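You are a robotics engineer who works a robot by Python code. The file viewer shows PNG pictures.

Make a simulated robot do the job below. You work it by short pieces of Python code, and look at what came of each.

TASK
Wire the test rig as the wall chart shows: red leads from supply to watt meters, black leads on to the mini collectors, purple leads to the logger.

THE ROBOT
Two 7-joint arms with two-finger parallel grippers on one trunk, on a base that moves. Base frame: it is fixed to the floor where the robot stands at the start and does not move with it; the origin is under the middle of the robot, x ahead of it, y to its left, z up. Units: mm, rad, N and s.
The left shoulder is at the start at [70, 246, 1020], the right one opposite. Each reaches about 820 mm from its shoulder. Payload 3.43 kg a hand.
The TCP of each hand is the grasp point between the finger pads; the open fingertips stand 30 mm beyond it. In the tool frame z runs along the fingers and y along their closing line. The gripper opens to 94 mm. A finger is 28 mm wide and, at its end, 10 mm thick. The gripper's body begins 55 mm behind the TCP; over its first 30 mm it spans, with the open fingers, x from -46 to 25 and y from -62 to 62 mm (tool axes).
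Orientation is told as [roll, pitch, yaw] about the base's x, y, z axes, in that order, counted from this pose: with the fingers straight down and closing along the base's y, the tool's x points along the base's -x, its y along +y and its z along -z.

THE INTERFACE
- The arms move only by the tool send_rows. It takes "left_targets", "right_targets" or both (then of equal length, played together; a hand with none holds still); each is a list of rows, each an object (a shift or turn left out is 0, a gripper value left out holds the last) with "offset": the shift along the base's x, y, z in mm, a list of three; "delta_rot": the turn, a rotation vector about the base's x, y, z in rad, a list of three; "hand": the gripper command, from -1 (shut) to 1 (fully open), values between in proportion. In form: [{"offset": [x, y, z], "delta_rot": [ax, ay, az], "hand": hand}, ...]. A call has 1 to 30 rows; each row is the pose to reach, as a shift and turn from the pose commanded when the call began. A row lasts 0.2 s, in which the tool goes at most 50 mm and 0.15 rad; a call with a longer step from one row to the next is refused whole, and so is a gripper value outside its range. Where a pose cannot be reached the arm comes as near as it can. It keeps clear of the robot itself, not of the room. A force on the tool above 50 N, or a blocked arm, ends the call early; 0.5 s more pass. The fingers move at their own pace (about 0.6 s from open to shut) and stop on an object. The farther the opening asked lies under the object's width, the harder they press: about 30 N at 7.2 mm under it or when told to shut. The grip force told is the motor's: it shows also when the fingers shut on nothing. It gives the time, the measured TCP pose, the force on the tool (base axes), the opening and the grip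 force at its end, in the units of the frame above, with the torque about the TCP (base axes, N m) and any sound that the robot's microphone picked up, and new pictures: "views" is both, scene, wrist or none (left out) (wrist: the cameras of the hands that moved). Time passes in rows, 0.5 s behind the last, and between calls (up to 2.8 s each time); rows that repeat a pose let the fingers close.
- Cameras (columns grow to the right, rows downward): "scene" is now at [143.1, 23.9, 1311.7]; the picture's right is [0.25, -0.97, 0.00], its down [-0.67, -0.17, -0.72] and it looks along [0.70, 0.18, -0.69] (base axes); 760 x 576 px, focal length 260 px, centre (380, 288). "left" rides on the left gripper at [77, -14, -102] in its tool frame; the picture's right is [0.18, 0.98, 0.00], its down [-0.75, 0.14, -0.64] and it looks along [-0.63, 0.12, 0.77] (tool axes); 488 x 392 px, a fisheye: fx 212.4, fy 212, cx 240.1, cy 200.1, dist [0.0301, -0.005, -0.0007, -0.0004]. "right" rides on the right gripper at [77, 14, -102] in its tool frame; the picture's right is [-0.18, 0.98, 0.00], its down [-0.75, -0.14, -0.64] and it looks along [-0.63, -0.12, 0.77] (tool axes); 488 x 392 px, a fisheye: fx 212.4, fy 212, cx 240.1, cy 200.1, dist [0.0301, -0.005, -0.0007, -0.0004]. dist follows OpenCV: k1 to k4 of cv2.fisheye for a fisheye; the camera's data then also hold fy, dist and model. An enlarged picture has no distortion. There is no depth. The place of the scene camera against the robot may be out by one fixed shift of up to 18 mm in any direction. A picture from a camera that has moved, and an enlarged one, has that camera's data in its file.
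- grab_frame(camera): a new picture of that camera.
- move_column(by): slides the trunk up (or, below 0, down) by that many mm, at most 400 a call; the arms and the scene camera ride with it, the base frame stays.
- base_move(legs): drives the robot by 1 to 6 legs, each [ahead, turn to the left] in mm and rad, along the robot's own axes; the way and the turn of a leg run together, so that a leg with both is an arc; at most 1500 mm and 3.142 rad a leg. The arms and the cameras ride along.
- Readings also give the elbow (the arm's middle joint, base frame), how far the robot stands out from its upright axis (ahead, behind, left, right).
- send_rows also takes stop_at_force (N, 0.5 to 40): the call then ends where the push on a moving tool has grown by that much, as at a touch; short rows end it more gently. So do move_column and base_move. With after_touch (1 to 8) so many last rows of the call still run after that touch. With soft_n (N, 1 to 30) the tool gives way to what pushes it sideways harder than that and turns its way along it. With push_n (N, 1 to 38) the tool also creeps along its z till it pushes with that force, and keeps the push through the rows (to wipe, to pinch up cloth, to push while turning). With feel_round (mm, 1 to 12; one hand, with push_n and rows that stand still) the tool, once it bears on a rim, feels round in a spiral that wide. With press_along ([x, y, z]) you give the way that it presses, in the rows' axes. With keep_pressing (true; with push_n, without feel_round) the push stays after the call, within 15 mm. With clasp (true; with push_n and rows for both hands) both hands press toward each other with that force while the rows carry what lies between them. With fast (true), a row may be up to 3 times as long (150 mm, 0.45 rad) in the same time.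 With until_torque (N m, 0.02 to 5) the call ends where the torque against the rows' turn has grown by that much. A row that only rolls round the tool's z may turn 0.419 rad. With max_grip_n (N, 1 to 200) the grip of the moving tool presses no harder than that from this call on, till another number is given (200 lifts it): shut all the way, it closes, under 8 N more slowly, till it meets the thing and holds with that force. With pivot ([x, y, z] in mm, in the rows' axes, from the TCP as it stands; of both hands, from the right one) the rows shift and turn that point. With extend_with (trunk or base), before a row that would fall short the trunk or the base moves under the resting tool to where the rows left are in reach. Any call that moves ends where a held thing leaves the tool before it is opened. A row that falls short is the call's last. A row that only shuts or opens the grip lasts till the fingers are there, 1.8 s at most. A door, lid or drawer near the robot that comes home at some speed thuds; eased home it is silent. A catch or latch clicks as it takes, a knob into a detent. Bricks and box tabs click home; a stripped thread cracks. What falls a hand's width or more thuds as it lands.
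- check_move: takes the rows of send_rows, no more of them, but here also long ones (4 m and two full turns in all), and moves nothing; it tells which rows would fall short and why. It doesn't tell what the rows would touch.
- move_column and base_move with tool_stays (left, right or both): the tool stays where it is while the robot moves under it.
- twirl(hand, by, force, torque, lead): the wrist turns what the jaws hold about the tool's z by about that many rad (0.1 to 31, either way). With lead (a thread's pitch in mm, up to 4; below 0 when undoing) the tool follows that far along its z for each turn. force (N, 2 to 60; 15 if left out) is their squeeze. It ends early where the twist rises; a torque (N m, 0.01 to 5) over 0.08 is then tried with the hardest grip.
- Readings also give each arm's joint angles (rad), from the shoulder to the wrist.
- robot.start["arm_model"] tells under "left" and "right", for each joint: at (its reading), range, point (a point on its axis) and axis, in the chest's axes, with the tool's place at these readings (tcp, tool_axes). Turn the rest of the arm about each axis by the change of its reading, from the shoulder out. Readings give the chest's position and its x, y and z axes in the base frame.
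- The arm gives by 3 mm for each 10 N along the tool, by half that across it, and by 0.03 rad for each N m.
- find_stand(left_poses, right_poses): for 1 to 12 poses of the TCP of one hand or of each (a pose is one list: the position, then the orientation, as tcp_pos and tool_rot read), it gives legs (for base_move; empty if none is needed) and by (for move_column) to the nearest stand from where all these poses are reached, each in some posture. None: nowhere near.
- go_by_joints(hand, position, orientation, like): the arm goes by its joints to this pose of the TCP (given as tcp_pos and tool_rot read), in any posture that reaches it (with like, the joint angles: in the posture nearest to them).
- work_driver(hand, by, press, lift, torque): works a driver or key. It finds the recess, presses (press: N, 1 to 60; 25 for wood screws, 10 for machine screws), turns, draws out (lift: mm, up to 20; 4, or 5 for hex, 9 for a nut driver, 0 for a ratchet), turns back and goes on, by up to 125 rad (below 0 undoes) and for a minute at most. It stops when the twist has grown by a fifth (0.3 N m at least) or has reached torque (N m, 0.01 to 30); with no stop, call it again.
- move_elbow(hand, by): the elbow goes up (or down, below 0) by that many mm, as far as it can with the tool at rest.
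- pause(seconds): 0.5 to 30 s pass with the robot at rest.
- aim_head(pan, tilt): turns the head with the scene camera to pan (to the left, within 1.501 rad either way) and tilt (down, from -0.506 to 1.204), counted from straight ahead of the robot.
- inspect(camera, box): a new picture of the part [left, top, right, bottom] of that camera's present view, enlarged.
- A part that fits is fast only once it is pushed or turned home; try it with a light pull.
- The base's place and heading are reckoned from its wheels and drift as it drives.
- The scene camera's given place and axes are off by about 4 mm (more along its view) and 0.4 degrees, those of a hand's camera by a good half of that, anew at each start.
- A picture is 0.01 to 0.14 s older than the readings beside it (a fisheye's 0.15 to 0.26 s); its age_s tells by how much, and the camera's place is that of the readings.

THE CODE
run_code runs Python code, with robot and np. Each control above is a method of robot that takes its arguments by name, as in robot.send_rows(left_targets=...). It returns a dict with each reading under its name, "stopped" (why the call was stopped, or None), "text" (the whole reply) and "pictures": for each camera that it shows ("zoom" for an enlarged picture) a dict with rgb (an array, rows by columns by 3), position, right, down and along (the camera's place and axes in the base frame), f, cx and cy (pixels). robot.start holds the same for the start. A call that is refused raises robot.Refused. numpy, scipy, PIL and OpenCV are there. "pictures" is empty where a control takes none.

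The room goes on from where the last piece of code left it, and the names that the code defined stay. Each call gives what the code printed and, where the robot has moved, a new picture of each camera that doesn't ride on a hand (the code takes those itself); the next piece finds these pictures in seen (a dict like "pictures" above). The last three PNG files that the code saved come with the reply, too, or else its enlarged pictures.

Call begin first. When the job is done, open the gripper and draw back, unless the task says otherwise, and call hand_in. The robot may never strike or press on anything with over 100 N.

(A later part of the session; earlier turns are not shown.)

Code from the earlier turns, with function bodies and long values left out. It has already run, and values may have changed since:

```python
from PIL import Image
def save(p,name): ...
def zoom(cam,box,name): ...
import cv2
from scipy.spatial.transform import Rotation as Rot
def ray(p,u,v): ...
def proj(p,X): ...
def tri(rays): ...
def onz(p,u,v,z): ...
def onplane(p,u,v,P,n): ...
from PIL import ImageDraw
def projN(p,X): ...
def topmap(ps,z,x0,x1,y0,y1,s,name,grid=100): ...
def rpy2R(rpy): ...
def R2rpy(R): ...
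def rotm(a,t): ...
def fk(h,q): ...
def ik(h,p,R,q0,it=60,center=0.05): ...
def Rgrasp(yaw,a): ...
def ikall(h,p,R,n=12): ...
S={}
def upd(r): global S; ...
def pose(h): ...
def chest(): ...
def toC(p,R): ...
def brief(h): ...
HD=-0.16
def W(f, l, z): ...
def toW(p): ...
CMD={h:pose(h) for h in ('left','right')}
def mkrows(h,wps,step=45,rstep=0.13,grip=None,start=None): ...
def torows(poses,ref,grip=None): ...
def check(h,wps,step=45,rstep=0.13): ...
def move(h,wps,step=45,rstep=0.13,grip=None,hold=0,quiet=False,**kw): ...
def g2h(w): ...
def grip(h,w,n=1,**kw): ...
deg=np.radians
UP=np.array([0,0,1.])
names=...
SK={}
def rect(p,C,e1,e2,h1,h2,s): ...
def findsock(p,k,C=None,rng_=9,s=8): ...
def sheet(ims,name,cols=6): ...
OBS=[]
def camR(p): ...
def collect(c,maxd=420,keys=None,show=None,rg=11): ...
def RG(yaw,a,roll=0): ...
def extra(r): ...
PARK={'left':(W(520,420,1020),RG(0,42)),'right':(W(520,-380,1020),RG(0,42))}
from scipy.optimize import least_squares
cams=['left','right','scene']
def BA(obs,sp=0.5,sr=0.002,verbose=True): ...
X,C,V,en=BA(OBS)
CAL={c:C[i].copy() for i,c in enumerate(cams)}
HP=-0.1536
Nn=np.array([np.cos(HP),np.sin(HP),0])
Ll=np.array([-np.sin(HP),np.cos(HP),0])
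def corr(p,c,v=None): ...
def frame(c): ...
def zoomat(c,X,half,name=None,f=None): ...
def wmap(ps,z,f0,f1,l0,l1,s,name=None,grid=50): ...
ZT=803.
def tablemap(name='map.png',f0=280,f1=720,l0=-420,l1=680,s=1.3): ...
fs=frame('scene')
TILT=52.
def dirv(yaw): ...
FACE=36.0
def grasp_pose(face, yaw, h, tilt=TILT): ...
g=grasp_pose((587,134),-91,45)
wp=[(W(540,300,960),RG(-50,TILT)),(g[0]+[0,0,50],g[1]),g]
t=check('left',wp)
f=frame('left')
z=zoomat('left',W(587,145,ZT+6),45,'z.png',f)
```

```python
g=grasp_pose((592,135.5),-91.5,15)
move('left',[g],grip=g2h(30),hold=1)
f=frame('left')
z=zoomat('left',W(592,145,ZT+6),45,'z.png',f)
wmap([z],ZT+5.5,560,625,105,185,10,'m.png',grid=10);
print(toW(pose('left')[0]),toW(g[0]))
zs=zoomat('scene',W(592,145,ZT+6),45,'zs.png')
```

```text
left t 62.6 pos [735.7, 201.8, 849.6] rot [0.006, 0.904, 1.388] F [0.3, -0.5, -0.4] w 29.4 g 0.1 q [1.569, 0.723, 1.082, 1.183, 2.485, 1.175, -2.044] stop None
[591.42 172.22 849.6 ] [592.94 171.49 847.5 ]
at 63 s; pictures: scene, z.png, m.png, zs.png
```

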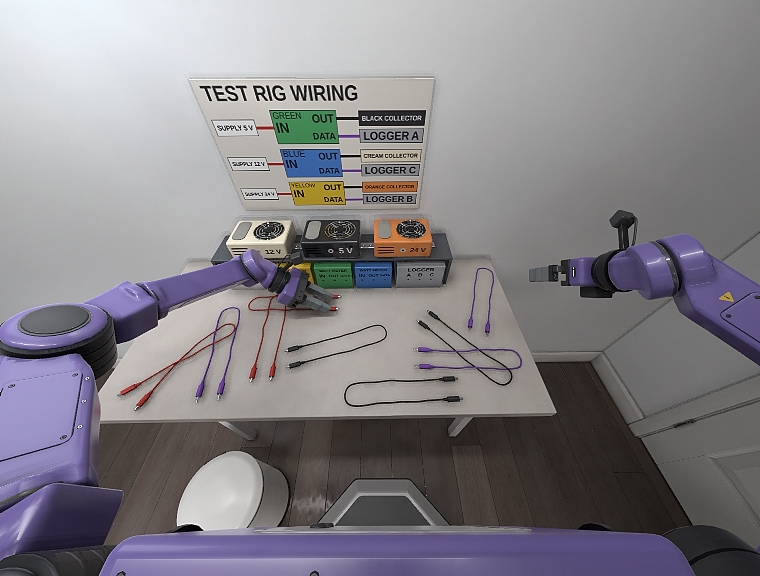

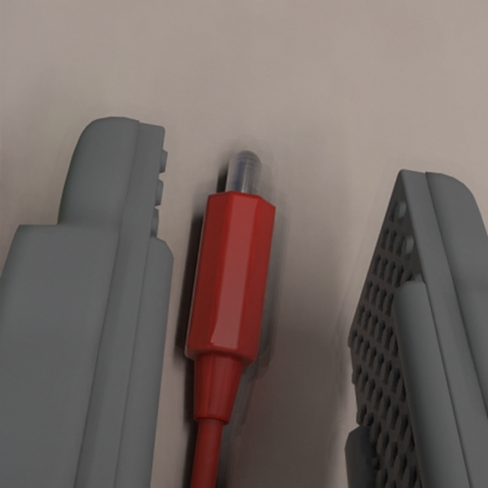

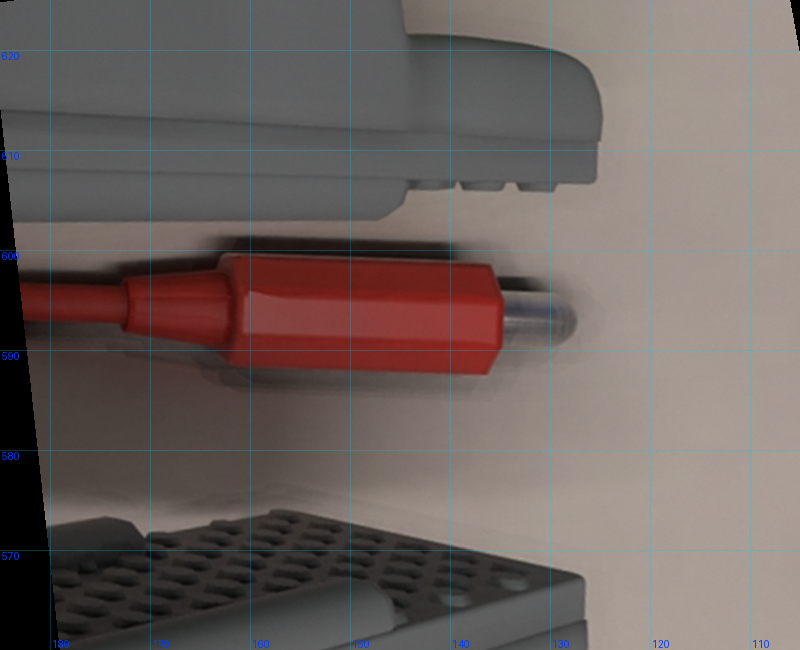

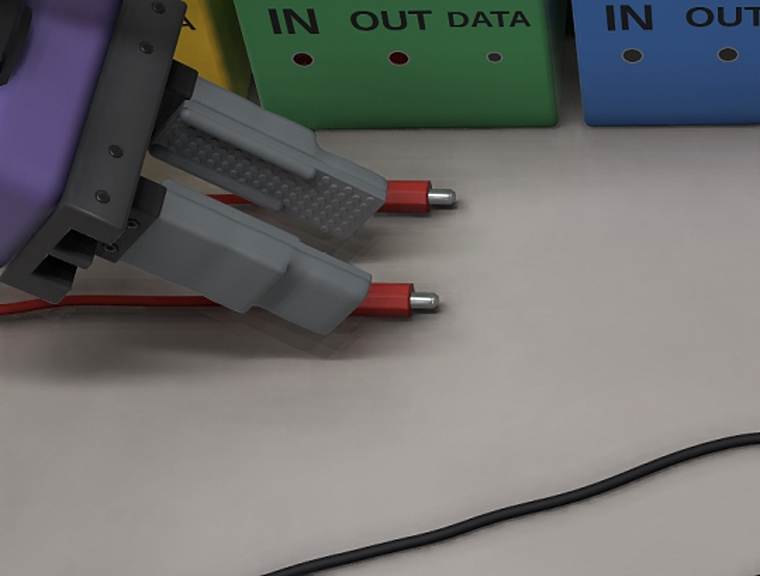

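```python
p,R=pose('left')
print('cam in tool',R.T@(z['position']-p))
for uv in ((402,170),(349,342),(164,127),(356,428),(410,283)):
    for y in (14.7,-14.7):
        P=onplane(z,*uv,p+R[:,1]*y,R[:,1]); print(uv,y,R.T@(P-p))
# centre of the pin's round end
print(toW(tri([ray(z,245.5,165),ray(zs,432,301)])[0]),tri([ray(z,245.5,165),ray(zs,432,301)])[1])
for uv in ((371,277),(326,334),(387,183),(338,239)):
    for y in (14.7,-14.7):
        P=onplane(zs,*uv,p+R[:,1]*y,R[:,1]); print(uv,y,R.T@(P-p))
```

```text
cam in tool [  75.24  -17.51 -102.49]
(402, 170) 14.7 [12.4  14.7  28.23]
(402, 170) -14.7 [ 69.76 -14.7  -91.07]
(349, 342) 14.7 [-16.27  14.7   28.37]
(349, 342) -14.7 [ 67.25 -14.7  -91.06]
(164, 127) 14.7 [-3673.52    14.7   7717.89]
(164, 127) -14.7 [-252.13  -14.7   580.45]
(356, 428) 14.7 [-17.5   14.7   10.19]
(356, 428) -14.7 [ 67.14 -14.7  -92.65]
(410, 283) 14.7 [ 7.98 14.7   7.81]
(410, 283) -14.7 [ 69.37 -14.7  -92.86]
[592.05 127.42 802.13] [0.6243037645205038, 0.6243037645205534]
(371, 277) 14.7 [ 8.16 14.7  32.11]
(371, 277) -14.7 [-27.68 -14.7   48.23]
(326, 334) 14.7 [-29.21  14.7   36.4 ]
(326, 334) -14.7 [-67.54 -14.7   52.8 ]
(387, 183) 14.7 [53.14 14.7  11.54]
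(387, 183) -14.7 [ 20.3  -14.7   26.28]
(338, 239) 14.7 [18.74 14.7  13.7 ]
(338, 239) -14.7 [-16.39 -14.7   28.58]
at 63 s; pictures: none, as the robot has not moved
```

```python
def rel(h,d,rot=None):
    p,R=CMD[h]
    return (p+np.array(d,float),R if rot is None else Rot.from_rotvec(rot).as_matrix()@R)
move('left',[rel('left',Nn*1.3+[0,0,-12])])
ok=move('left',[rel('left',[0,0,-20])],step=1.0,stop_at_force=3)
print(S['text'])
```

```text
left t 63.3 pos [737.6, 201.3, 837.7] rot [0.006, 0.904, 1.389] F [0.1, 0.5, -0.1] w 29.4 g 0.1 q [1.539, 0.705, 1.089, 1.152, 2.491, 1.178, -2.065] stop None
  ! ["stopped in row 11 (left hand): the force on the tool changed by as much as was asked; the commanded pose now lies on the row's line, as far along as the tool got"]
left t 65.9 pos [738.7, 200.5, 830.2] rot [0.004, 0.904, 1.388] F [0.2, 0.3, 0.4] w 29.4 g 0.0 q [1.517, 0.691, 1.096, 1.126, 2.494, 1.178, -2.08] stop stopped in row 11 (left hand): the force on the tool changed by as much as was asked; the commanded pose now lies on the row's line, as far along as the tool got
clock: 65.9
left_tcp_pos: [738.7, 200.5, 830.2]
left_tool_rot: [0.004, 0.904, 1.388]
left_wrist_force: [0.2, 0.3, 0.4]
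left_moment: [0.0, -0.02, 0.03]
left_grip_width: 29.4
left_finger_force: 0.0
left_joint angles: [1.517, 0.691, 1.096, 1.126, 2.494, 1.178, -2.08]
left_elbow: [498.0, 480.7, 1094.5]
right_tcp_pos: [575.7, -331.0, 1018.7]
right_tool_rot: [-0.003, 0.729, 2.985]
right_wrist_force: [-0.7, 0.2, 0.4]
right_moment: [0.0, -0.02, 0.0]
right_grip_width: 94.1
right_finger_force: 0.0
right_joint angles: [2.351, 1.58, 0.915, 2.149, 0.867, 1.257, 0.304]
right_elbow: [135.9, -416.0, 1121.0]
left joints allow a turn about the tool's z of: [1.047, -5.236]
trunk travel left (down, up): [-701.0, 139.0]
robot x, y, heading: [124.4, 126.0, -0.162]
stands out: [654.0, 272.0, 484.0, 602.0]
chest position: [125.5, 125.8, 1120.8]
chest axes: [[0.9867, -0.1624, 0.0], [0.1624, 0.9867, 0.0001], [0.0, -0.0001, 1.0]]
head pan, tilt: [0.0, 0.852]
stopped in row 11 (left hand): the force on the tool changed by as much as was asked; the commanded pose now lies on the row's line, as far along as the tool got
at 66 s; pictures: scene
```

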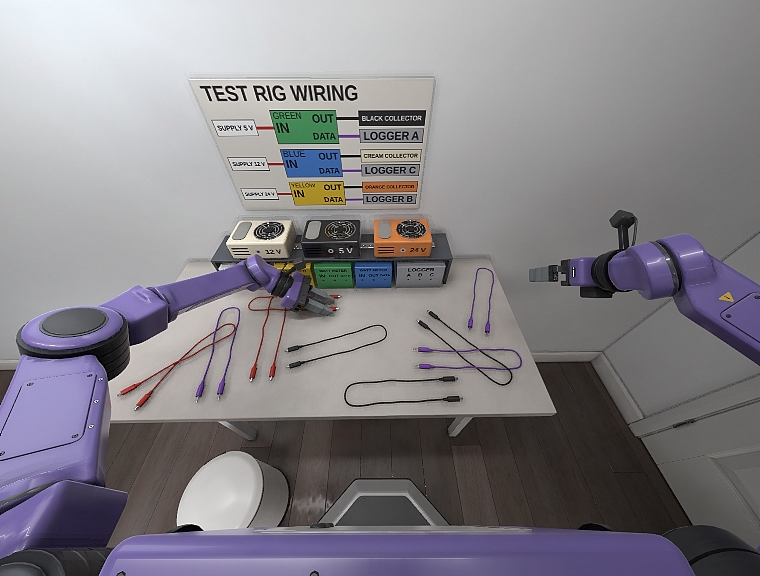

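```python
ZT=800.3
f=frame('left')
z=zoomat('left',W(592,145,ZT+6),41,None,f)
m1=wmap([z],ZT+5.5,570,615,110,185,10,'m1.png',grid=10)
zs=zoomat('scene',W(592,145,ZT+6),45,'zs.png')
grip('left',0)
r=upd(robot.pause(seconds=0.5));brief('left')
f=frame('left')
z2=zoomat('left',W(592,145,ZT+6),41,'z.png',f)
```

```text
left width 10.1 force 30.6 F [-0.6, 1.1, -0.4]
left t 67.0 pos [738.7, 200.6, 830.2] rot [0.004, 0.904, 1.388] F [-0.2, -0.5, 1.1] w 10.1 g 29.8 q [1.517, 0.691, 1.096, 1.126, 2.494, 1.178, -2.079] stop None
at 67 s; pictures: scene, m1.png, zs.png, z.png
```

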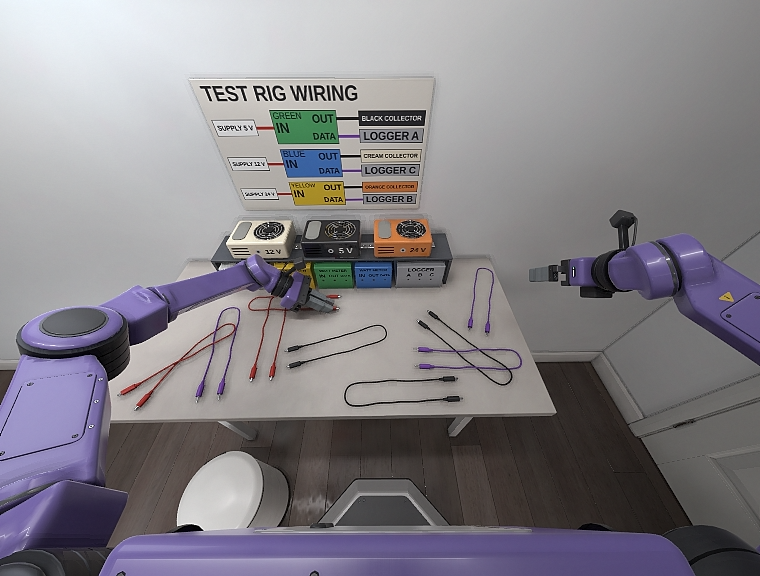

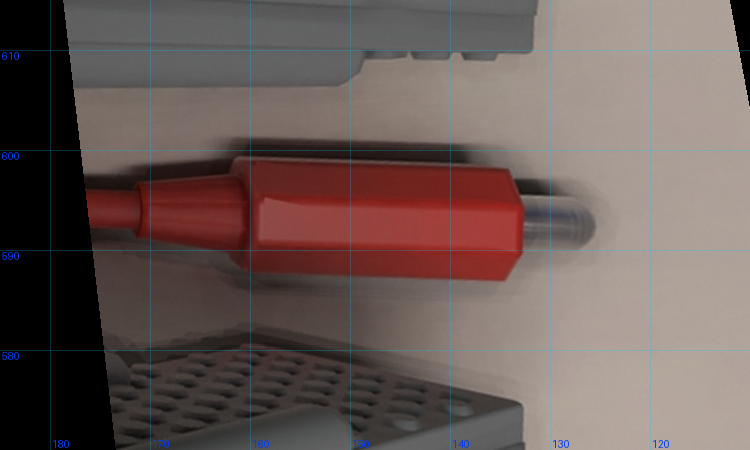

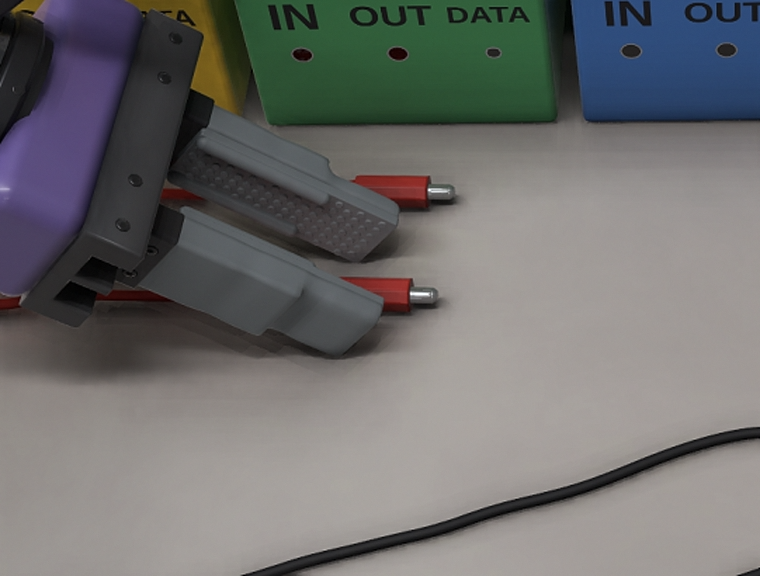

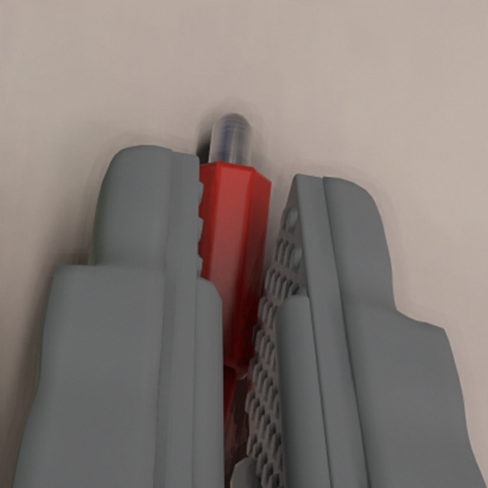

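```python
from scipy.ndimage import map_coordinates, gaussian_filter
from scipy.optimize import minimize
def plugaxes(tilt):
    a=deg(tilt);return np.array([np.cos(a),0,np.sin(a)]),np.array([0,1.,0]),np.array([np.sin(a),0,-np.cos(a)])
def capsule_pts(cam,Cc,e,r,L):
    v=Cc-cam;v/=np.linalg.norm(v)
    s=np.cross(e,v);s/=np.linalg.norm(s); t=np.cross(v,s)
    if t@e<0:t=-t
    P=[];N=[]
    for a in np.linspace(-np.pi/2,np.pi/2,25):
        n=np.cos(a)*t+np.sin(a)*s;P.append(Cc+r*n);N.append(n)
    for d in np.linspace(0.3,L,10):
        for sg in(1,-1): P.append(Cc-d*e+sg*r*s);N.append(sg*s)
    return np.array(P),np.array(N)
def edge_imgs(z,sig=1.0):
    im=z['rgb'].astype(np.float32)
    return [gaussian_filter(im[...,c],sig) for c in range(3)]
def edge_score(z,G,P,N,dd=0.22):
    u1,v1=projN(z,P+N*dd);u0,v0=projN(z,P-N*dd)
    d=np.stack([map_coordinates(g,[v1-.5,u1-.5],order=1,mode='nearest')-map_coordinates(g,[v0-.5,u0-.5],order=1,mode='nearest') for g in G])
    return np.mean(np.sqrt(np.linalg.norm(d,axis=0)))
def fit_tip(z,C0,e,d1,d2,r,L,rg1=5,rg2=2.5):
    G=edge_imgs(z);P0,N=capsule_pts(z['position'],C0,e,r,L)
    best=max(((edge_score(z,G,P0+a*d1+b*d2,N),a,b) for a in np.arange(-rg1,rg1+.01,0.25) for b in np.arange(-rg2,rg2+.01,0.25)))
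    o=minimize(lambda x:-edge_score(z,G,P0+x[0]*d1+x[1]*d2,N),best[1:],method='Nelder-Mead',options=dict(xatol=0.01,fatol=1e-3,initial_simplex=np.array(best[1:])+np.array([[0,0],[.15,0],[0,.15]])))
    return C0+o.x[0]*d1+o.x[1]*d2,-o.fun
def overlay(z,pts,centre,half=14,size=336,col=(0,255,255)):
    u,v=proj(z,centre);D=(centre-z['position'])@z['along'];hp=half*z['f']/D
    s=size/(2*hp)
    M=np.array([[s,0,-(u-.5-hp)*s-.5],[0,s,-(v-.5-hp)*s-.5]])
    im=cv2.warpAffine(z['rgb'],M,(size,size),flags=cv2.INTER_CUBIC)
    if len(pts):
        uu,vv=projN(z,np.array(pts))
        for a,b in zip(uu,vv):
            cv2.circle(im,(int(((a-u+hp)*s-.5)*16),int(((b-v+hp)*s-.5)*16)),14,col,-1,cv2.LINE_AA,4)
    return im
def toolpose_from_cam(z,h):
    # tool pose implied by a (corrected) picture's camera pose
    Rc=camR(z);R=Rc@HE[h][1].T;return z['position']-R@HE[h][0],R
HE={}
for h in('left','right'):
    f=frame(h);p,R=pose(h);HE[h]=(R.T@(f['position']-p),R.T@camR(f))
HELD={}
def hold_init(h,kind,tilt=TILT,clear=0.3):
    low=30*np.cos(deg(tilt))+14*np.sin(deg(tilt))
    r,pl=(2.75,9.7) if kind!='purple' else (1.75,14.)
    HELD[h]=dict(kind=kind,tilt=tilt,r=r,pl=pl,hb=5.5,s=FACE+pl-r,y=0.,hg=-low-clear+5.5)
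def tipT(h):
    H=HELD[h];e,y,u=plugaxes(H['tilt']);return H['s']*e+H['y']*y+H['hg']*u
def measure_tip(h,rg1=5,rg2=2.5):
    H=HELD[h];f=frame(h);p,R=toolpose_from_cam(f,h)
    e,y,u=[R@a for a in plugaxes(H['tilt'])]
    C0=p+R@tipT(h)
    z=zoomat(h,C0-6*e,41,None,f)
    Cc,sc=fit_tip(z,C0,e,e,y,H['r'],H['pl']-H['r']-2.5,rg1,rg2)
    ds,dy=(Cc-C0)@e,(Cc-C0)@y
    H['s']+=ds;H['y']+=dy
    print('tip s %.2f y %.2f hg %.2f (moved %.2f %.2f) score %.2f'%(H['s'],H['y'],H['hg'],ds,dy,sc))
    return overlay(z,capsule_pts(z['position'],Cc,e,H['r'],H['pl']-H['r']-2.5)[0][::2],Cc-5*e)
hold_init('left','red')
i1=measure_tip('left')
move('left',[rel('left',[0,0,45]-15*Nn)],step=15,hold=1)
i2=measure_tip('left')
sheet([i1,i2],'s.png',2)
```

```text
tip s 43.39 y -1.31 hg -24.30 (moved 0.44 -1.31) score 5.79
left t 68.3 pos [723.6, 202.4, 873.4] rot [0.004, 0.902, 1.388] F [0.3, -0.2, -0.7] w 10.1 g 29.8 q [1.63, 0.785, 1.084, 1.295, 2.452, 1.154, -1.972] stop None
tip s 43.39 y -1.15 hg -24.30 (moved -0.01 0.17) score 8.33
at 68 s; pictures: scene, s.png
```

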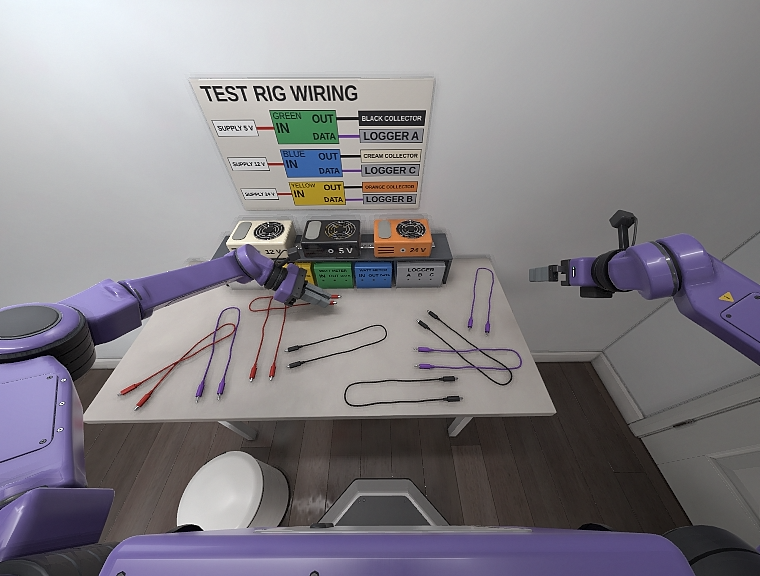

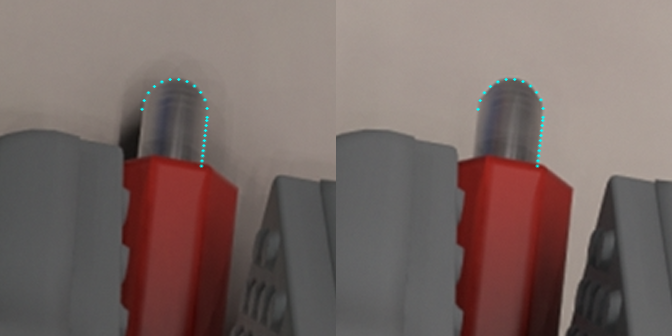

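```python
def Rins(h): return Rgrasp(HP,deg(HELD[h]['tilt']))
def ins_pose(h,k,gap):
    # gap: from the pin's very end to the panel
    R=Rins(h);return (SK[k]-(gap+HELD[h]['r'])*Nn-R@tipT(h),R)
def locate(c,keys=None,maxd=330,f=None,rg=5,verbose=True):
    f=f or frame(c);obs=[];ims=[]
    for k in keys or names:
        if k in DONE: continue
        u,v=proj(f,SK[k]);d=SK[k]-f['position'];D=np.linalg.norm(d)
        if c!='scene' and (D>maxd or d@Nn/D<0.22 or np.hypot(u-240,v-200)>215 or v<14 or v>215): continue
        z=zoomat(c,SK[k],41 if c!='scene' else 63,None,f)
        P,im,sc=findsock(z,k,rng_=rg+ (0 if c=='scene' else 2))
        if P is None or sc<22: continue
        dc=camR(z).T@(P-z['position']);obs.append((k,dc/np.linalg.norm(dc)));ims.append(im)
    if len(obs)<2: print('too few sockets',[o[0] for o in obs]);return None,ims
    Xs=np.array([SK[k] for k,_ in obs]);dc=np.array([d for _,d in obs]);R=camR(f)
    def raw(x):
        d=(Xs-f['position'])@R-x[:3];d=Rot.from_rotvec(-x[3:]/1000).apply(d)
        return np.cross(d/np.linalg.norm(d,axis=1)[:,None],dc)
    def res(x,s):
        e=raw(x)/s;n=np.linalg.norm(e,axis=1,keepdims=True)+1e-9
        return np.r_[(e/n*np.sqrt(4*np.log1p(n**2/4))).ravel(),x/np.array([1.3]*3+[5]*3)]
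    x=np.zeros(6)
    for s in(0.005,0.0015,0.0006): x=least_squares(res,x,args=(s,)).x
    en=np.linalg.norm(raw(x),axis=1)*1000
    if verbose: print(c,'fix',x,'inliers',[k for (k,_),e in zip(obs,en) if e<2],'out',[k for (k,_),e in zip(obs,en) if e>=2])
    return x,ims
def fix(p,x):
    q=dict(p);R=camR(p);q['position']=p['position']+R@x[:3];R2=R@Rot.from_rotvec(x[3:]/1000).as_matrix()
    q['right'],q['down'],q['along']=R2[:,0],R2[:,1],R2[:,2];return q
def rigerr(P,k): d=P-SK[k];return np.array([d@Nn,d@Ll,d[2]])
DONE=set()
pi_=ins_pose('left','Bin',25)
wp=[(W(540,150,885),RG(-45,TILT)),(W(550,90,880),RG(0,TILT)),pi_]
t=check('left',wp);print(t)
if 'every' in t: move('left',wp,step=30,rstep=0.1,hold=2)
wp=[(W(520,-200,930),RG(40,60)),(W(560,-130,880),RG(75,72))]
t=check('right',wp);print(t)
```

```text
every row is in reach
left t 73.6 pos [725.2, 87.8, 864.5] rot [-0.001, 0.909, 2.98] F [-0.7, -0.4, 0.0] w 10.1 g 30.0 q [1.436, 0.494, 1.328, 1.756, 0.03, 1.415, 1.229] stop None
every row is in reach
at 74 s; pictures: scene
```

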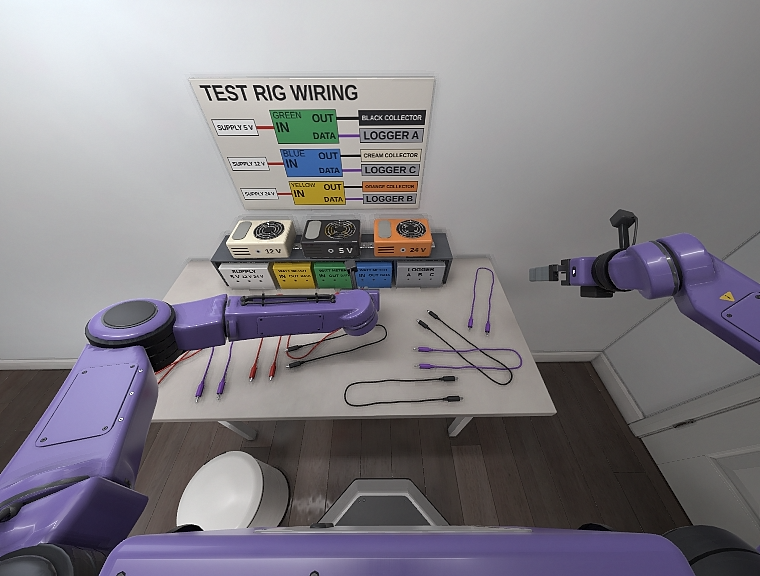

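```python
move('right',wp,hold=2)
def tip_now(h,k,side=None,remeasure=True):
    ims=[]
    if remeasure: ims.append(measure_tip(h,2,1.5))
    f=frame(h);x,_=locate(h,f=f)
    ff=fix(f,x);p,R=toolpose_from_cam(ff,h);Cc=p+R@tipT(h);H=HELD[h]
    print('own cam: tip centre err (n,l,z)',rigerr(Cc,k))
    e=R@plugaxes(H['tilt'])[0]
    if side:
        f2=frame(side);x2,_=locate(side,f=f2,maxd=450)
        if x2 is not None:
            z=fix(zoomat(side,Cc,41 if side!='scene' else 63,None,f2),x2)
            rr=(Cc-ff['position']);rr/=np.linalg.norm(rr)
            v=Cc-z['position'];v/=np.linalg.norm(v);w=np.cross(rr,v);w/=np.linalg.norm(w)
            C2,sc=fit_tip(z,Cc,e,rr,w,H['r'],H['pl']-H['r']-2.5,5,1.5)
            print('side: depth change %.2f miss %.2f score %.2f'%((C2-Cc)@rr,(C2-Cc)@w,sc),'err',rigerr(C2,k))
            ims.append(overlay(z,capsule_pts(z['position'],C2,e,H['r'],H['pl']-H['r']-2.5)[0],C2-8*e,half=28))
            H['tri']=R.T@(Cc+((C2-Cc)@rr)*rr-p)
    z=fix(zoomat(h,Cc,70,None,f),x)
    ims.append(overlay(z,[SK[k],Cc],Cc,half=45))
    sheet(ims,'s.png',len(ims))
    return rigerr(Cc,k)
er=tip_now('left','Bin','right')
save(frame('right'),'right.png')
```

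```text
right t 76.5 pos [655.6, -92.0, 877.7] rot [-0.005, 1.253, -1.99] F [-0.3, -0.1, 0.5] w 94.1 g 0.2 q [1.89, 0.684, 0.534, 1.571, 1.028, -0.888, 0.963] stop None
tip s 42.93 y -0.87 hg -24.30 (moved -0.46 0.27) score 7.53
left fix [-1.17 -0.37  1.19 -1.05 -0.71  2.08] inliers ['Yout', 'Ydata', 'Gin', 'Gout', 'Gdata', 'Bin', 'Bout', 'Bdata', 'LA', 'LB', 'LC'] out []
own cam: tip centre err (n,l,z) [-30.68  -2.13  -0.27]
right fix [-3.53 -2.27  0.48 -4.94  1.56 -1.92] inliers ['Bdata', 'LA', 'LB', 'LC', 'orange'] out ['Bout']
side: depth change 0.41 miss 0.04 score 5.74 err [-30.46  -2.17  -0.61]
at 76 s; pictures: scene, s.png, right.png
```

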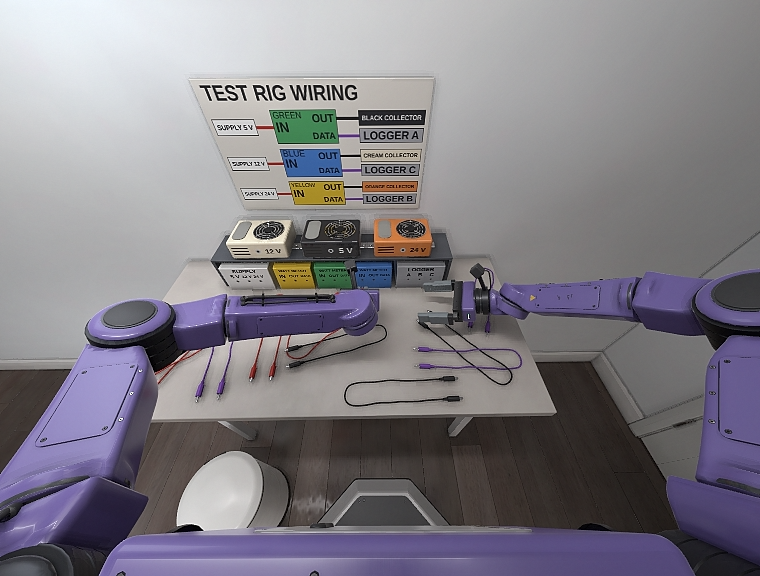

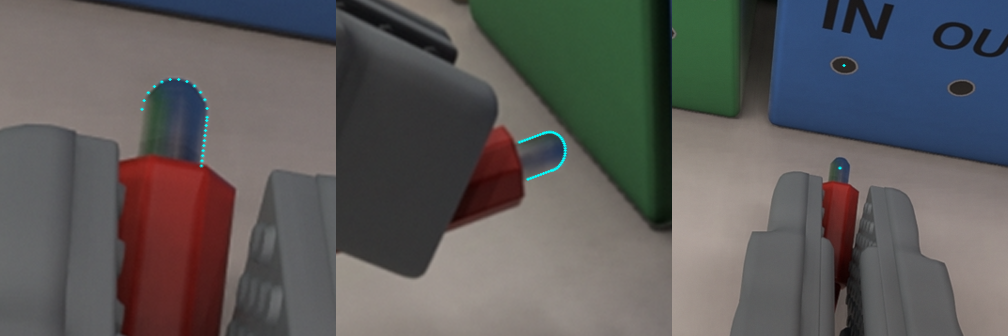

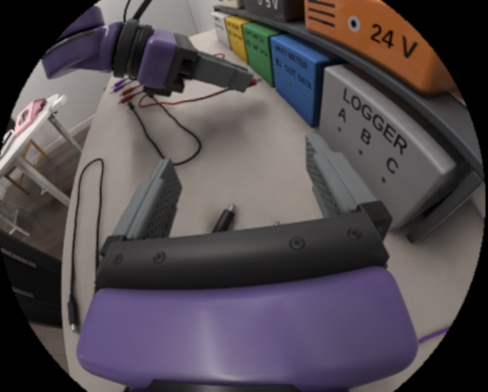

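```python
def nudge(h,er,gap,**kw):
    d=(-(gap+HELD[h]['r'])-er[0])*Nn-er[1]*Ll-er[2]*UP
    return move(h,[rel(h,d)],step=8,hold=1,**kw)
nudge('left',er+[0,0,-0.3],3)
er=tip_now('left','Bin','right')
```

```text
left t 77.8 pos [751.2, 84.0, 864.1] rot [-0.004, 0.906, 2.982] F [-0.4, 0.7, -0.6] w 10.1 g 29.8 q [1.428, 0.469, 1.351, 1.656, 0.079, 1.342, 1.203] stop None
tip s 43.90 y -0.92 hg -24.30 (moved 0.97 -0.04) score 3.68
left fix [-1.19  1.   -1.45 -1.96  0.5   0.41] inliers ['Yout', 'Ydata', 'Gin', 'Gout', 'Gdata', 'Bin', 'Bout', 'Bdata', 'LA', 'LB', 'LC'] out []
own cam: tip centre err (n,l,z) [-5.05 -0.01  0.73]
right fix [-3.45 -1.   -0.26 -0.51 -2.86 -6.03] inliers ['LA', 'LB', 'LC', 'orange'] out ['Bdata']
side: depth change -1.06 miss -1.06 score 3.33 err [-6.47  0.24  1.17]
at 78 s; pictures: scene, s.png
```

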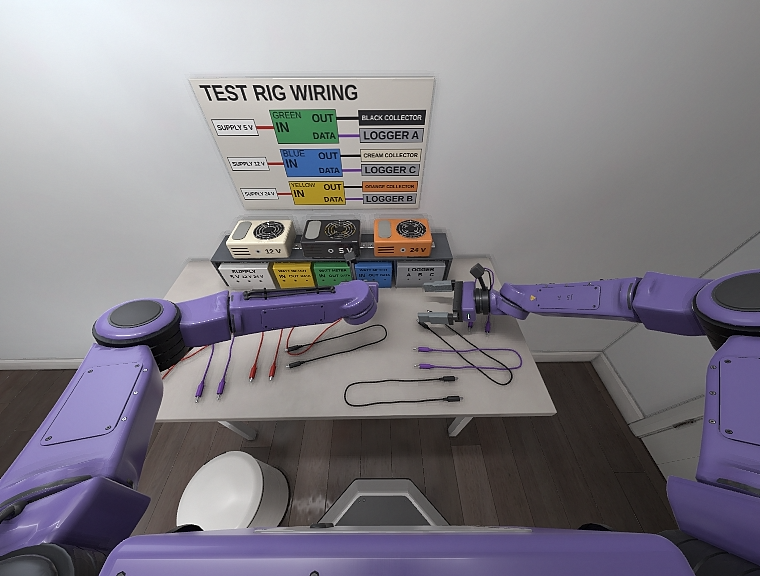

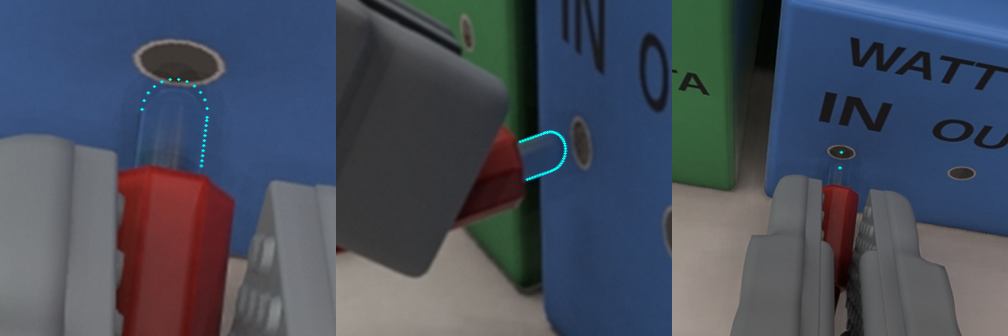

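```python
HELD['left']['s']=42.93
move('left',[rel('left',-0.3*UP+Nn*1)],hold=1)
p0=pose('left')[0]
ok=move('left',[rel('left',Nn*20)],step=1.0,stop_at_force=14)
print('went',(pose('left')[0]-p0)@Nn)
er=tip_now('left','Bin',None,False)
zoomat('right',SK['Bin'],41,'z.png');
```

```text
left t 78.2 pos [751.2, 84.0, 864.0] rot [-0.004, 0.906, 2.982] F [0.0, 0.0, -0.1] w 10.1 g 29.9 q [1.428, 0.469, 1.351, 1.656, 0.079, 1.342, 1.203] stop None
  ! ['heard: snap', "stopped in row 21 (left hand): the force on the tool changed by as much as was asked; the commanded pose now lies on the row's line, as far along as the tool got"]
left t 83.1 pos [764.4, 81.8, 864.1] rot [-0.006, 0.898, 2.981] F [-2.0, 0.6, -1.5] w 10.1 g 29.9 q [1.426, 0.449, 1.361, 1.599, 0.117, 1.311, 1.18] stop stopped in row 21 (left hand): the force on the tool changed by as much as was asked; the commanded pose now lies on the row's line, as far along as the tool got
went 13.381185179684126
left fix [-0.18  0.36 -0.62 -1.01  1.94  1.24] inliers ['Yout', 'Ydata', 'Gin', 'Gout', 'Gdata', 'Bout', 'Bdata', 'LA', 'LB'] out []
own cam: tip centre err (n,l,z) [6.91 0.03 0.24]
at 83 s; pictures: scene, s.png, z.png
```

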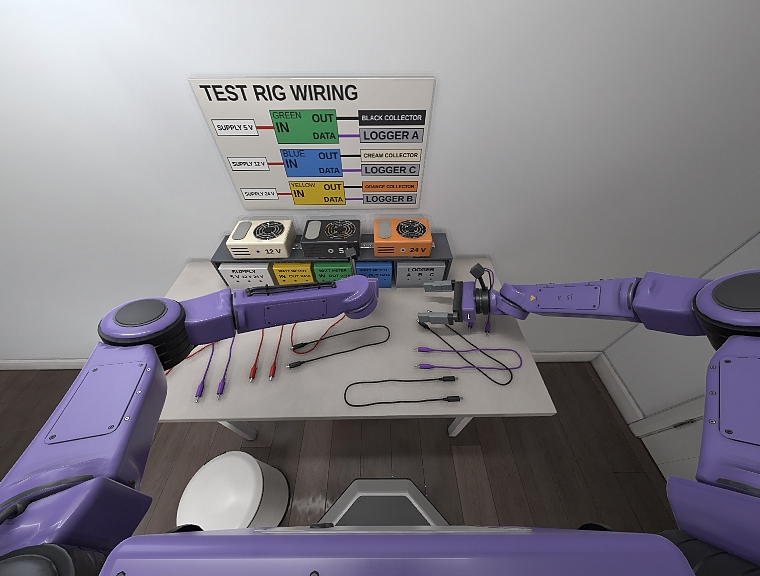

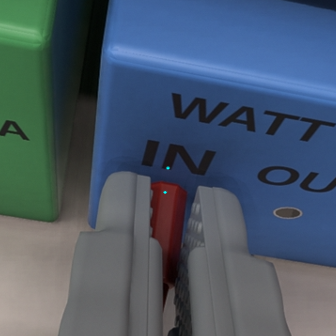

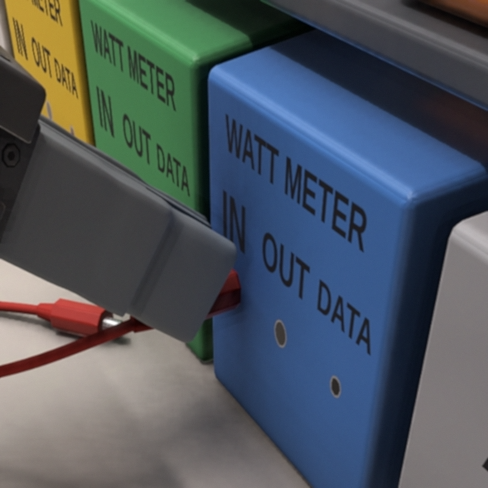

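```python
p0=pose('left')[0]
move('left',[rel('left',-Nn*4)],step=0.5,stop_at_force=4)
print('went',(pose('left')[0]-p0)@Nn)
move('left',[rel('left',Nn*8)],step=0.7,stop_at_force=9)
print('went',(pose('left')[0]-p0)@Nn)
def release(h,w=21):
    grip(h,w)
    move(h,[rel(h,-8*Nn+12*UP),rel(h,-40*Nn+60*UP)],step=12,quiet=True)
    brief(h)
release('left');DONE.add('Bin')
zoomat('right',SK['Bin']-20*Nn,45,'z.png');
move('right',[(W(520,-200,930),RG(40,60)),PARK['right']],quiet=True)
move('left',[(W(540,200,960),RG(0,TILT)),PARK['left']],quiet=True)
ps=tablemap()
```

```text
! ["stopped in row 6 (left hand): the force on the tool changed by as much as was asked; the commanded pose now lies on the row's line, as far along as the tool got"]
left t 84.9 pos [764.3, 81.9, 864.0] rot [-0.005, 0.9, 2.98] F [-2.2, 0.1, -3.2] w 10.1 g 30.2 q [1.428, 0.45, 1.36, 1.602, 0.112, 1.312, 1.183] stop stopped in row 6 (left hand): the force on the tool changed by as much as was asked; the commanded pose now lies on the row's line, as far along as the tool got
went -0.11412234268991775
  ! ["stopped in row 9 (left hand): the force on the tool changed by as much as was asked; the commanded pose now lies on the row's line, as far along as the tool got"]
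left t 87.3 pos [764.3, 81.8, 864.1] rot [-0.006, 0.899, 2.984] F [-4.1, 0.8, -1.4] w 10.1 g 29.8 q [1.428, 0.447, 1.36, 1.597, 0.115, 1.312, 1.182] stop stopped in row 9 (left hand): the force on the tool changed by as much as was asked; the commanded pose now lies on the row's line, as far along as the tool got
went -0.0988226694591727
left width 21.0 force 0.0 F [-0.1, 0.5, -0.2]
left t 90.2 pos [725.8, 89.9, 924.4] rot [-0.006, 0.906, 2.985] F [-0.1, 0.1, 0.1] w 21.0 g 0.1 q [1.562, 0.531, 1.361, 1.833, 0.145, 1.484, 1.147] stop None
at 96 s; pictures: scene, z.png, map.png
```

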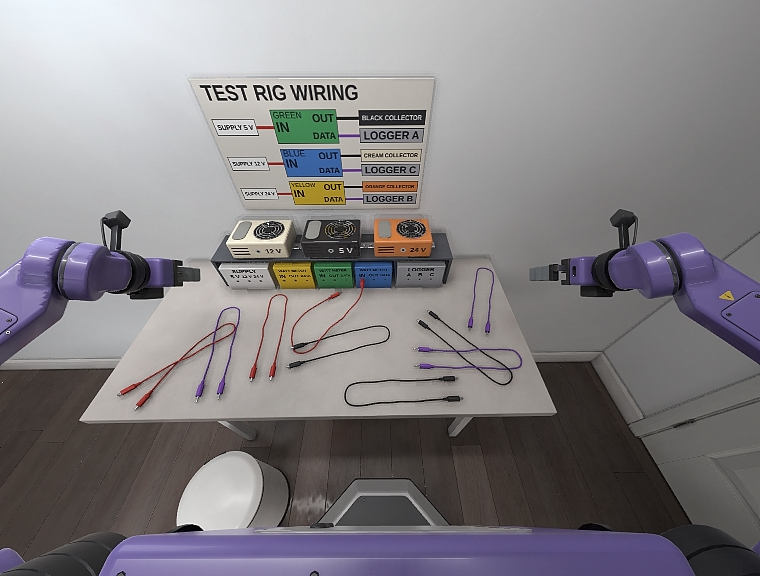

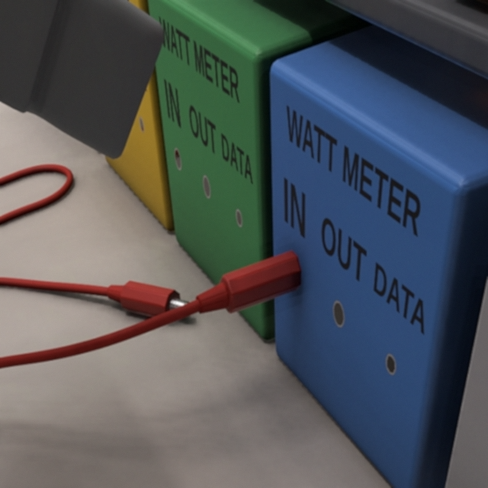

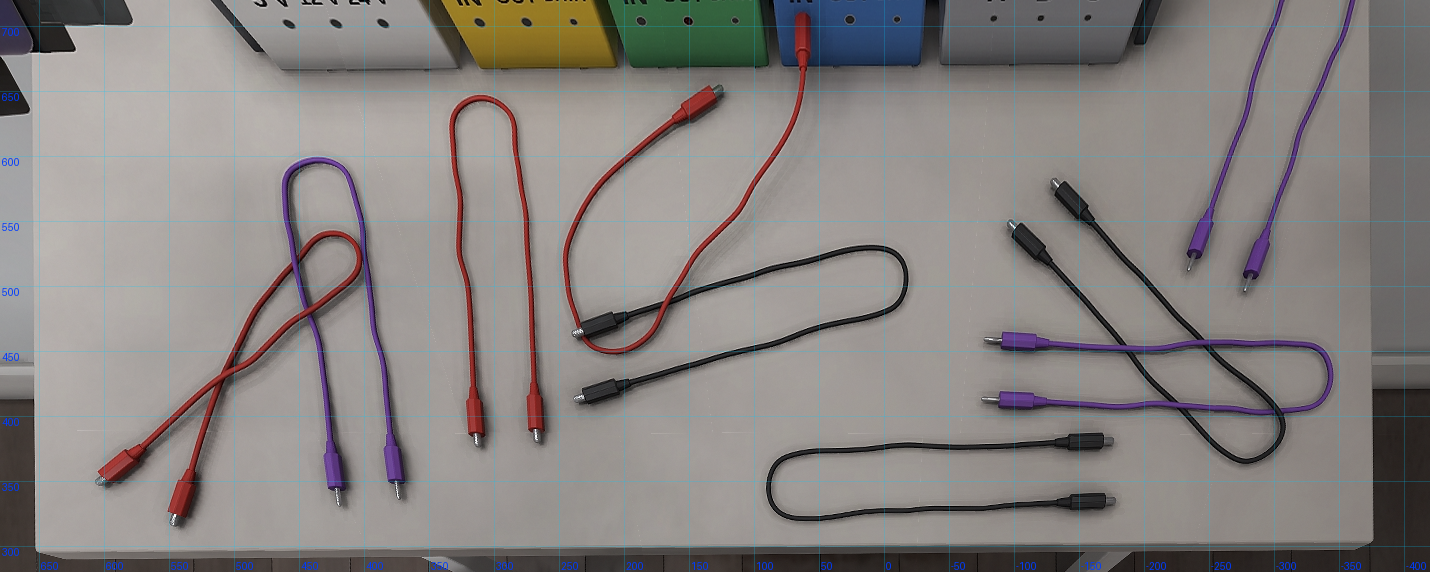

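```python
from scipy.spatial import ConvexHull
def feat(z,kind):
    im=z['rgb'].astype(np.float32);Rr,Gg,Bb=im[...,0],im[...,1],im[...,2];sm=Rr+Gg+Bb+20
    if kind=='red': F=np.clip(((Rr-Gg)/sm-0.1)/0.15,0,1)
    elif kind=='purple': F=np.clip(((Bb-Gg)/sm-0.04)/0.12,0,1)
    else:
        g=im.mean(2);bg=np.percentile(g,80);F=np.clip((0.55*bg-g)/(0.25*bg),0,1)
    return gaussian_filter(F,1.0)
BL={'red':26.,'black':26.,'purple':26.};BW={'red':5.5,'black':5.5,'purple':5.5}
def body_verts(face,e,up,kind):
    s=np.cross(up,e);r=BW[kind]/np.cos(np.pi/8);an=np.pi/8+np.arange(8)*np.pi/4
    ring=r*(np.cos(an)[:,None]*s+np.sin(an)[:,None]*up)
    return np.vstack([face+ring,face-BL[kind]*e+ring])
def hull_samples(z,Vv,n=70):
    u,v=projN(z,Vv);P=np.stack([u,v],1);hh=P[ConvexHull(P).vertices];hh=np.vstack([hh,hh[:1]])
    seg=np.diff(hh,axis=0);ln=np.linalg.norm(seg,axis=1);cs=np.r_[0,np.cumsum(ln)]
    t=(np.arange(n)+.5)/n*cs[-1];i=np.searchsorted(cs,t)-1
    Q=hh[i]+seg[i]*((t-cs[i])/ln[i])[:,None];N=np.stack([seg[i,1],-seg[i,0]],1)/ln[i][:,None]
    return Q,N
def fit_body(z,kind,face,yaw,rg=7,ry=12,zc=None):
    F=feat(z,kind);zc=ZT+BW[kind] if zc is None else zc
    ppm=z['f']/((W(*face,zc)-z['position'])@z['along'])
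    def smp(x):
        e=dirv(x[2]);return hull_samples(z,body_verts(W(x[0],x[1],zc)+13*e,e,UP,kind))
    def sc(Q,N,d):
        a=Q-N*d*ppm;b=Q+N*d*ppm
        return np.mean(map_coordinates(F,[a[...,1]-.5,a[...,0]-.5],order=1,mode='nearest')-map_coordinates(F,[b[...,1]-.5,b[...,0]-.5],order=1,mode='nearest'),axis=-1)
    c0=np.array(face)-13*np.array([np.cos(deg(yaw)),np.sin(deg(yaw))]);best=(-9,None)
    u0=proj(z,W(*c0,zc));J=np.stack([proj(z,W(c0[0]+1,c0[1],zc))-u0,proj(z,W(c0[0],c0[1]+1,zc))-u0],1)
    g=np.array([(a,b) for a in np.arange(-rg,rg+.1,0.75) for b in np.arange(-rg,rg+.1,0.75)])
    for yw in np.arange(yaw-ry,yaw+ry+.1,3):
        Q,N=smp([c0[0],c0[1],yw]);s_=sc(Q[None]+(g@J.T)[:,None],N[None],1.0);i=s_.argmax()
        if s_[i]>best[0]: best=(s_[i],np.r_[c0+g[i],yw])
    x=best[1]
    o=minimize(lambda x:-sc(*smp(x),0.5),x,method='Nelder-Mead',options=dict(xatol=0.03,fatol=1e-3,initial_simplex=x+np.array([[0,0,0],[.4,0,0],[0,.4,0],[0,0,1.5]])))
    x=o.x;fc=x[:2]+13*np.array([np.cos(deg(x[2])),np.sin(deg(x[2]))])
    Q,_=smp(x);pts=[onz(z,a,b,zc) for a,b in Q]
    print('plug face',fc,'yaw %.1f score %.2f'%(x[2],-o.fun))
    return fc,x[2],overlay(z,pts,W(x[0],x[1],zc),half=38,size=380)
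def look_plug(c,kind,face,yaw,**kw):
    z=zoomat(c,W(face[0],face[1],ZT+5)-10*dirv(yaw),55 if c!='scene' else 63)
    return fit_body(z,kind,face,yaw,**kw)
def go(h,wp,**kw):
    t=check(h,wp)
    if 'every' not in t: print('NOT MOVED:',t);return False
    return move(h,wp,**kw)
fc,yw,i0=look_plug('scene','red',(648,132),-55)
g=grasp_pose(fc,-48,22)
go('left',[(W(530,260,930),RG(-35,TILT)),(g[0]+[0,0,15]-25*Nn,g[1]),g],grip=g2h(26),hold=2,step=35)
fc,yw,i1=look_plug('left','red',fc,yw)
sheet([i0,i1],'s.png',2);save(frame('left'),'left.png')
```

```text
plug face [647.31 131.54] yaw -56.1 score 0.53
left t 98.5 pos [764.4, 184.4, 852.3] rot [0.004, 0.917, 2.146] F [-0.4, -0.7, -0.1] w 26.0 g 0.1 q [1.44, 0.918, 1.323, 1.616, 1.662, 0.374, -0.433] stop None
plug face [647.89 133.21] yaw -55.9 score 0.61
at 99 s; pictures: scene, s.png, left.png
```

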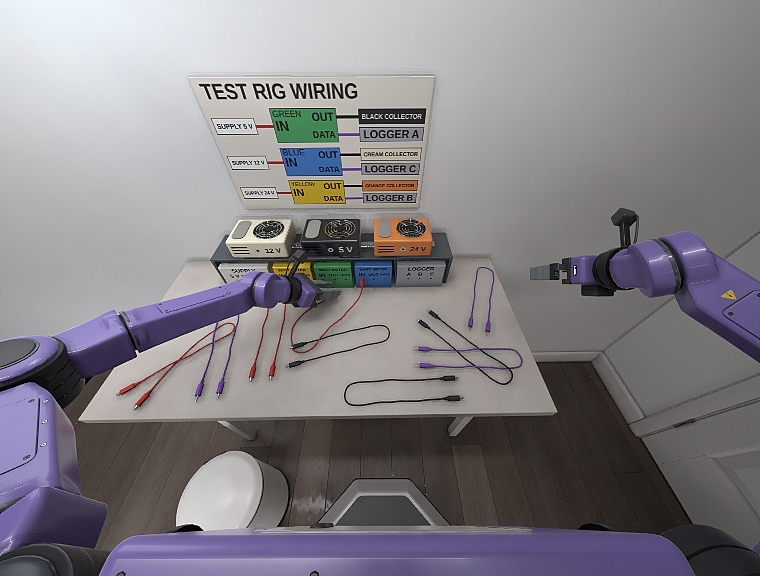

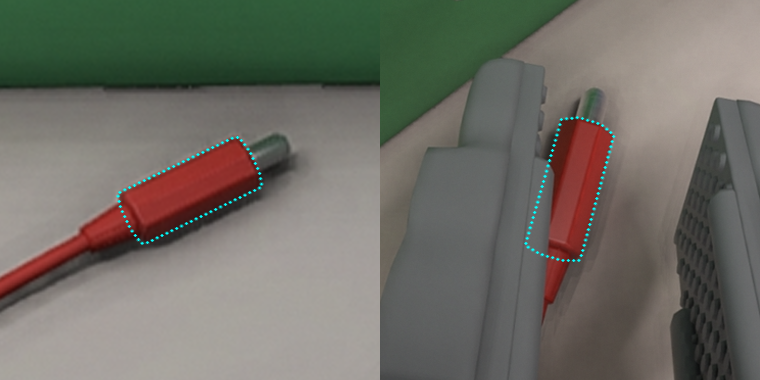

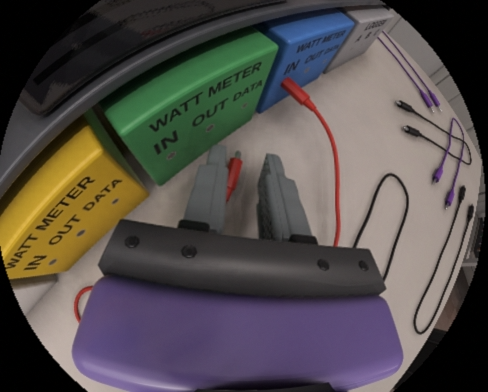

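```python
YB={'left':-1.0,'right':0.0}
def take(h,kind,fc,yw,gyaw=None,tilt=TILT,w=None,lift=40,face=None):
    gyaw=yw if gyaw is None else gyaw
    face=FACE if face is None else face
    f=frame(h);pm,Rm=toolpose_from_cam(f,h)
    c=W(fc[0],fc[1],0)-21*dirv(yw)     # contact point
    low=30*np.cos(deg(tilt))+14*np.sin(deg(tilt))
    Rt=RG(gyaw,tilt)
    pt=c+(21-face)*dirv(gyaw)+UP*(ZT+low)-YB[h]*Rt[:,1]
    d=pt-pm;p,R=CMD[h];dh=np.array([d[0],d[1],0])
    move(h,[(p+dh,Rt)],step=10,quiet=True,grip=None if w is None else g2h(w))
    z0=CMD[h][0][2]+d[2]
    def at(z): q=CMD[h][0].copy();q[2]=z;return (q,Rt)
    ok=move(h,[at(z0+3.5)],step=4,stop_at_force=4,quiet=True)
    if ok: ok=move(h,[at(z0-7)],step=1,stop_at_force=3,quiet=True)
    print('touch at z %.1f (expected %.1f)'%(pose(h)[0][2],ZT+low),'F',S[h+'_wrist_force'])
    if ok or pose(h)[0][2]>ZT+low+2.5: print('ODD TOUCH');return None
    grip(h,0)
    hold_init(h,kind,tilt);HELD[h]['y']=YB[h];HELD[h]['s']+=face-FACE
    i1=measure_tip(h,4,1.5)
    if not lift: return [i1]
    move(h,[rel(h,UP*8)],step=4,quiet=True)
    move(h,[rel(h,UP*(lift-8)-(15*Nn if fc[0]>600 else 0))],step=15,hold=1)
    return [i1,measure_tip(h,2,1.5)]
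def extra(r):
    out=[l for l in r['text'].split('\n') if l.strip() and 'joints allow a turn' not in l and not any(l.startswith(k) for k in ('clock','left_','right_','trunk travel','robot x','stands out','chest','head pan'))]
    return [l.replace("the force on the tool changed by as much as was asked; the commanded pose now lies on the row's line, as far along as the tool got",'force stop') for l in out]
def brief(h):
    print(h,'t',S['clock'],'W',toW(S[h+'_tcp_pos']).round(1),'F',S[h+'_wrist_force'],'w',S[h+'_grip_width'],'g',S[h+'_finger_force'],'q',np.round(S[h+'_joint angles'],2))
ims=take('left','red',fc,yw,-51)
if ims: sheet(ims,'s.png',2)
```

```text
! ['stopped in row 7 (left hand): force stop']
touch at z 829.7 (expected 829.8) F [0.6, 0.8, 0.2]
left width 10.1 force 30.4 F [-0.2, 0.2, 0.5]
tip s 41.96 y 0.11 hg -24.30 (moved -0.99 1.11) score 5.73
left t 105.6 W [616.1 161.7 867.4] F [0.0, -0.5, 0.7] w 10.1 g 29.6 q [ 1.44  0.95  1.37  1.64  1.73  0.44 -0.57]
tip s 42.03 y 0.10 hg -24.30 (moved 0.06 -0.01) score 8.00
at 106 s; pictures: scene, s.png
```

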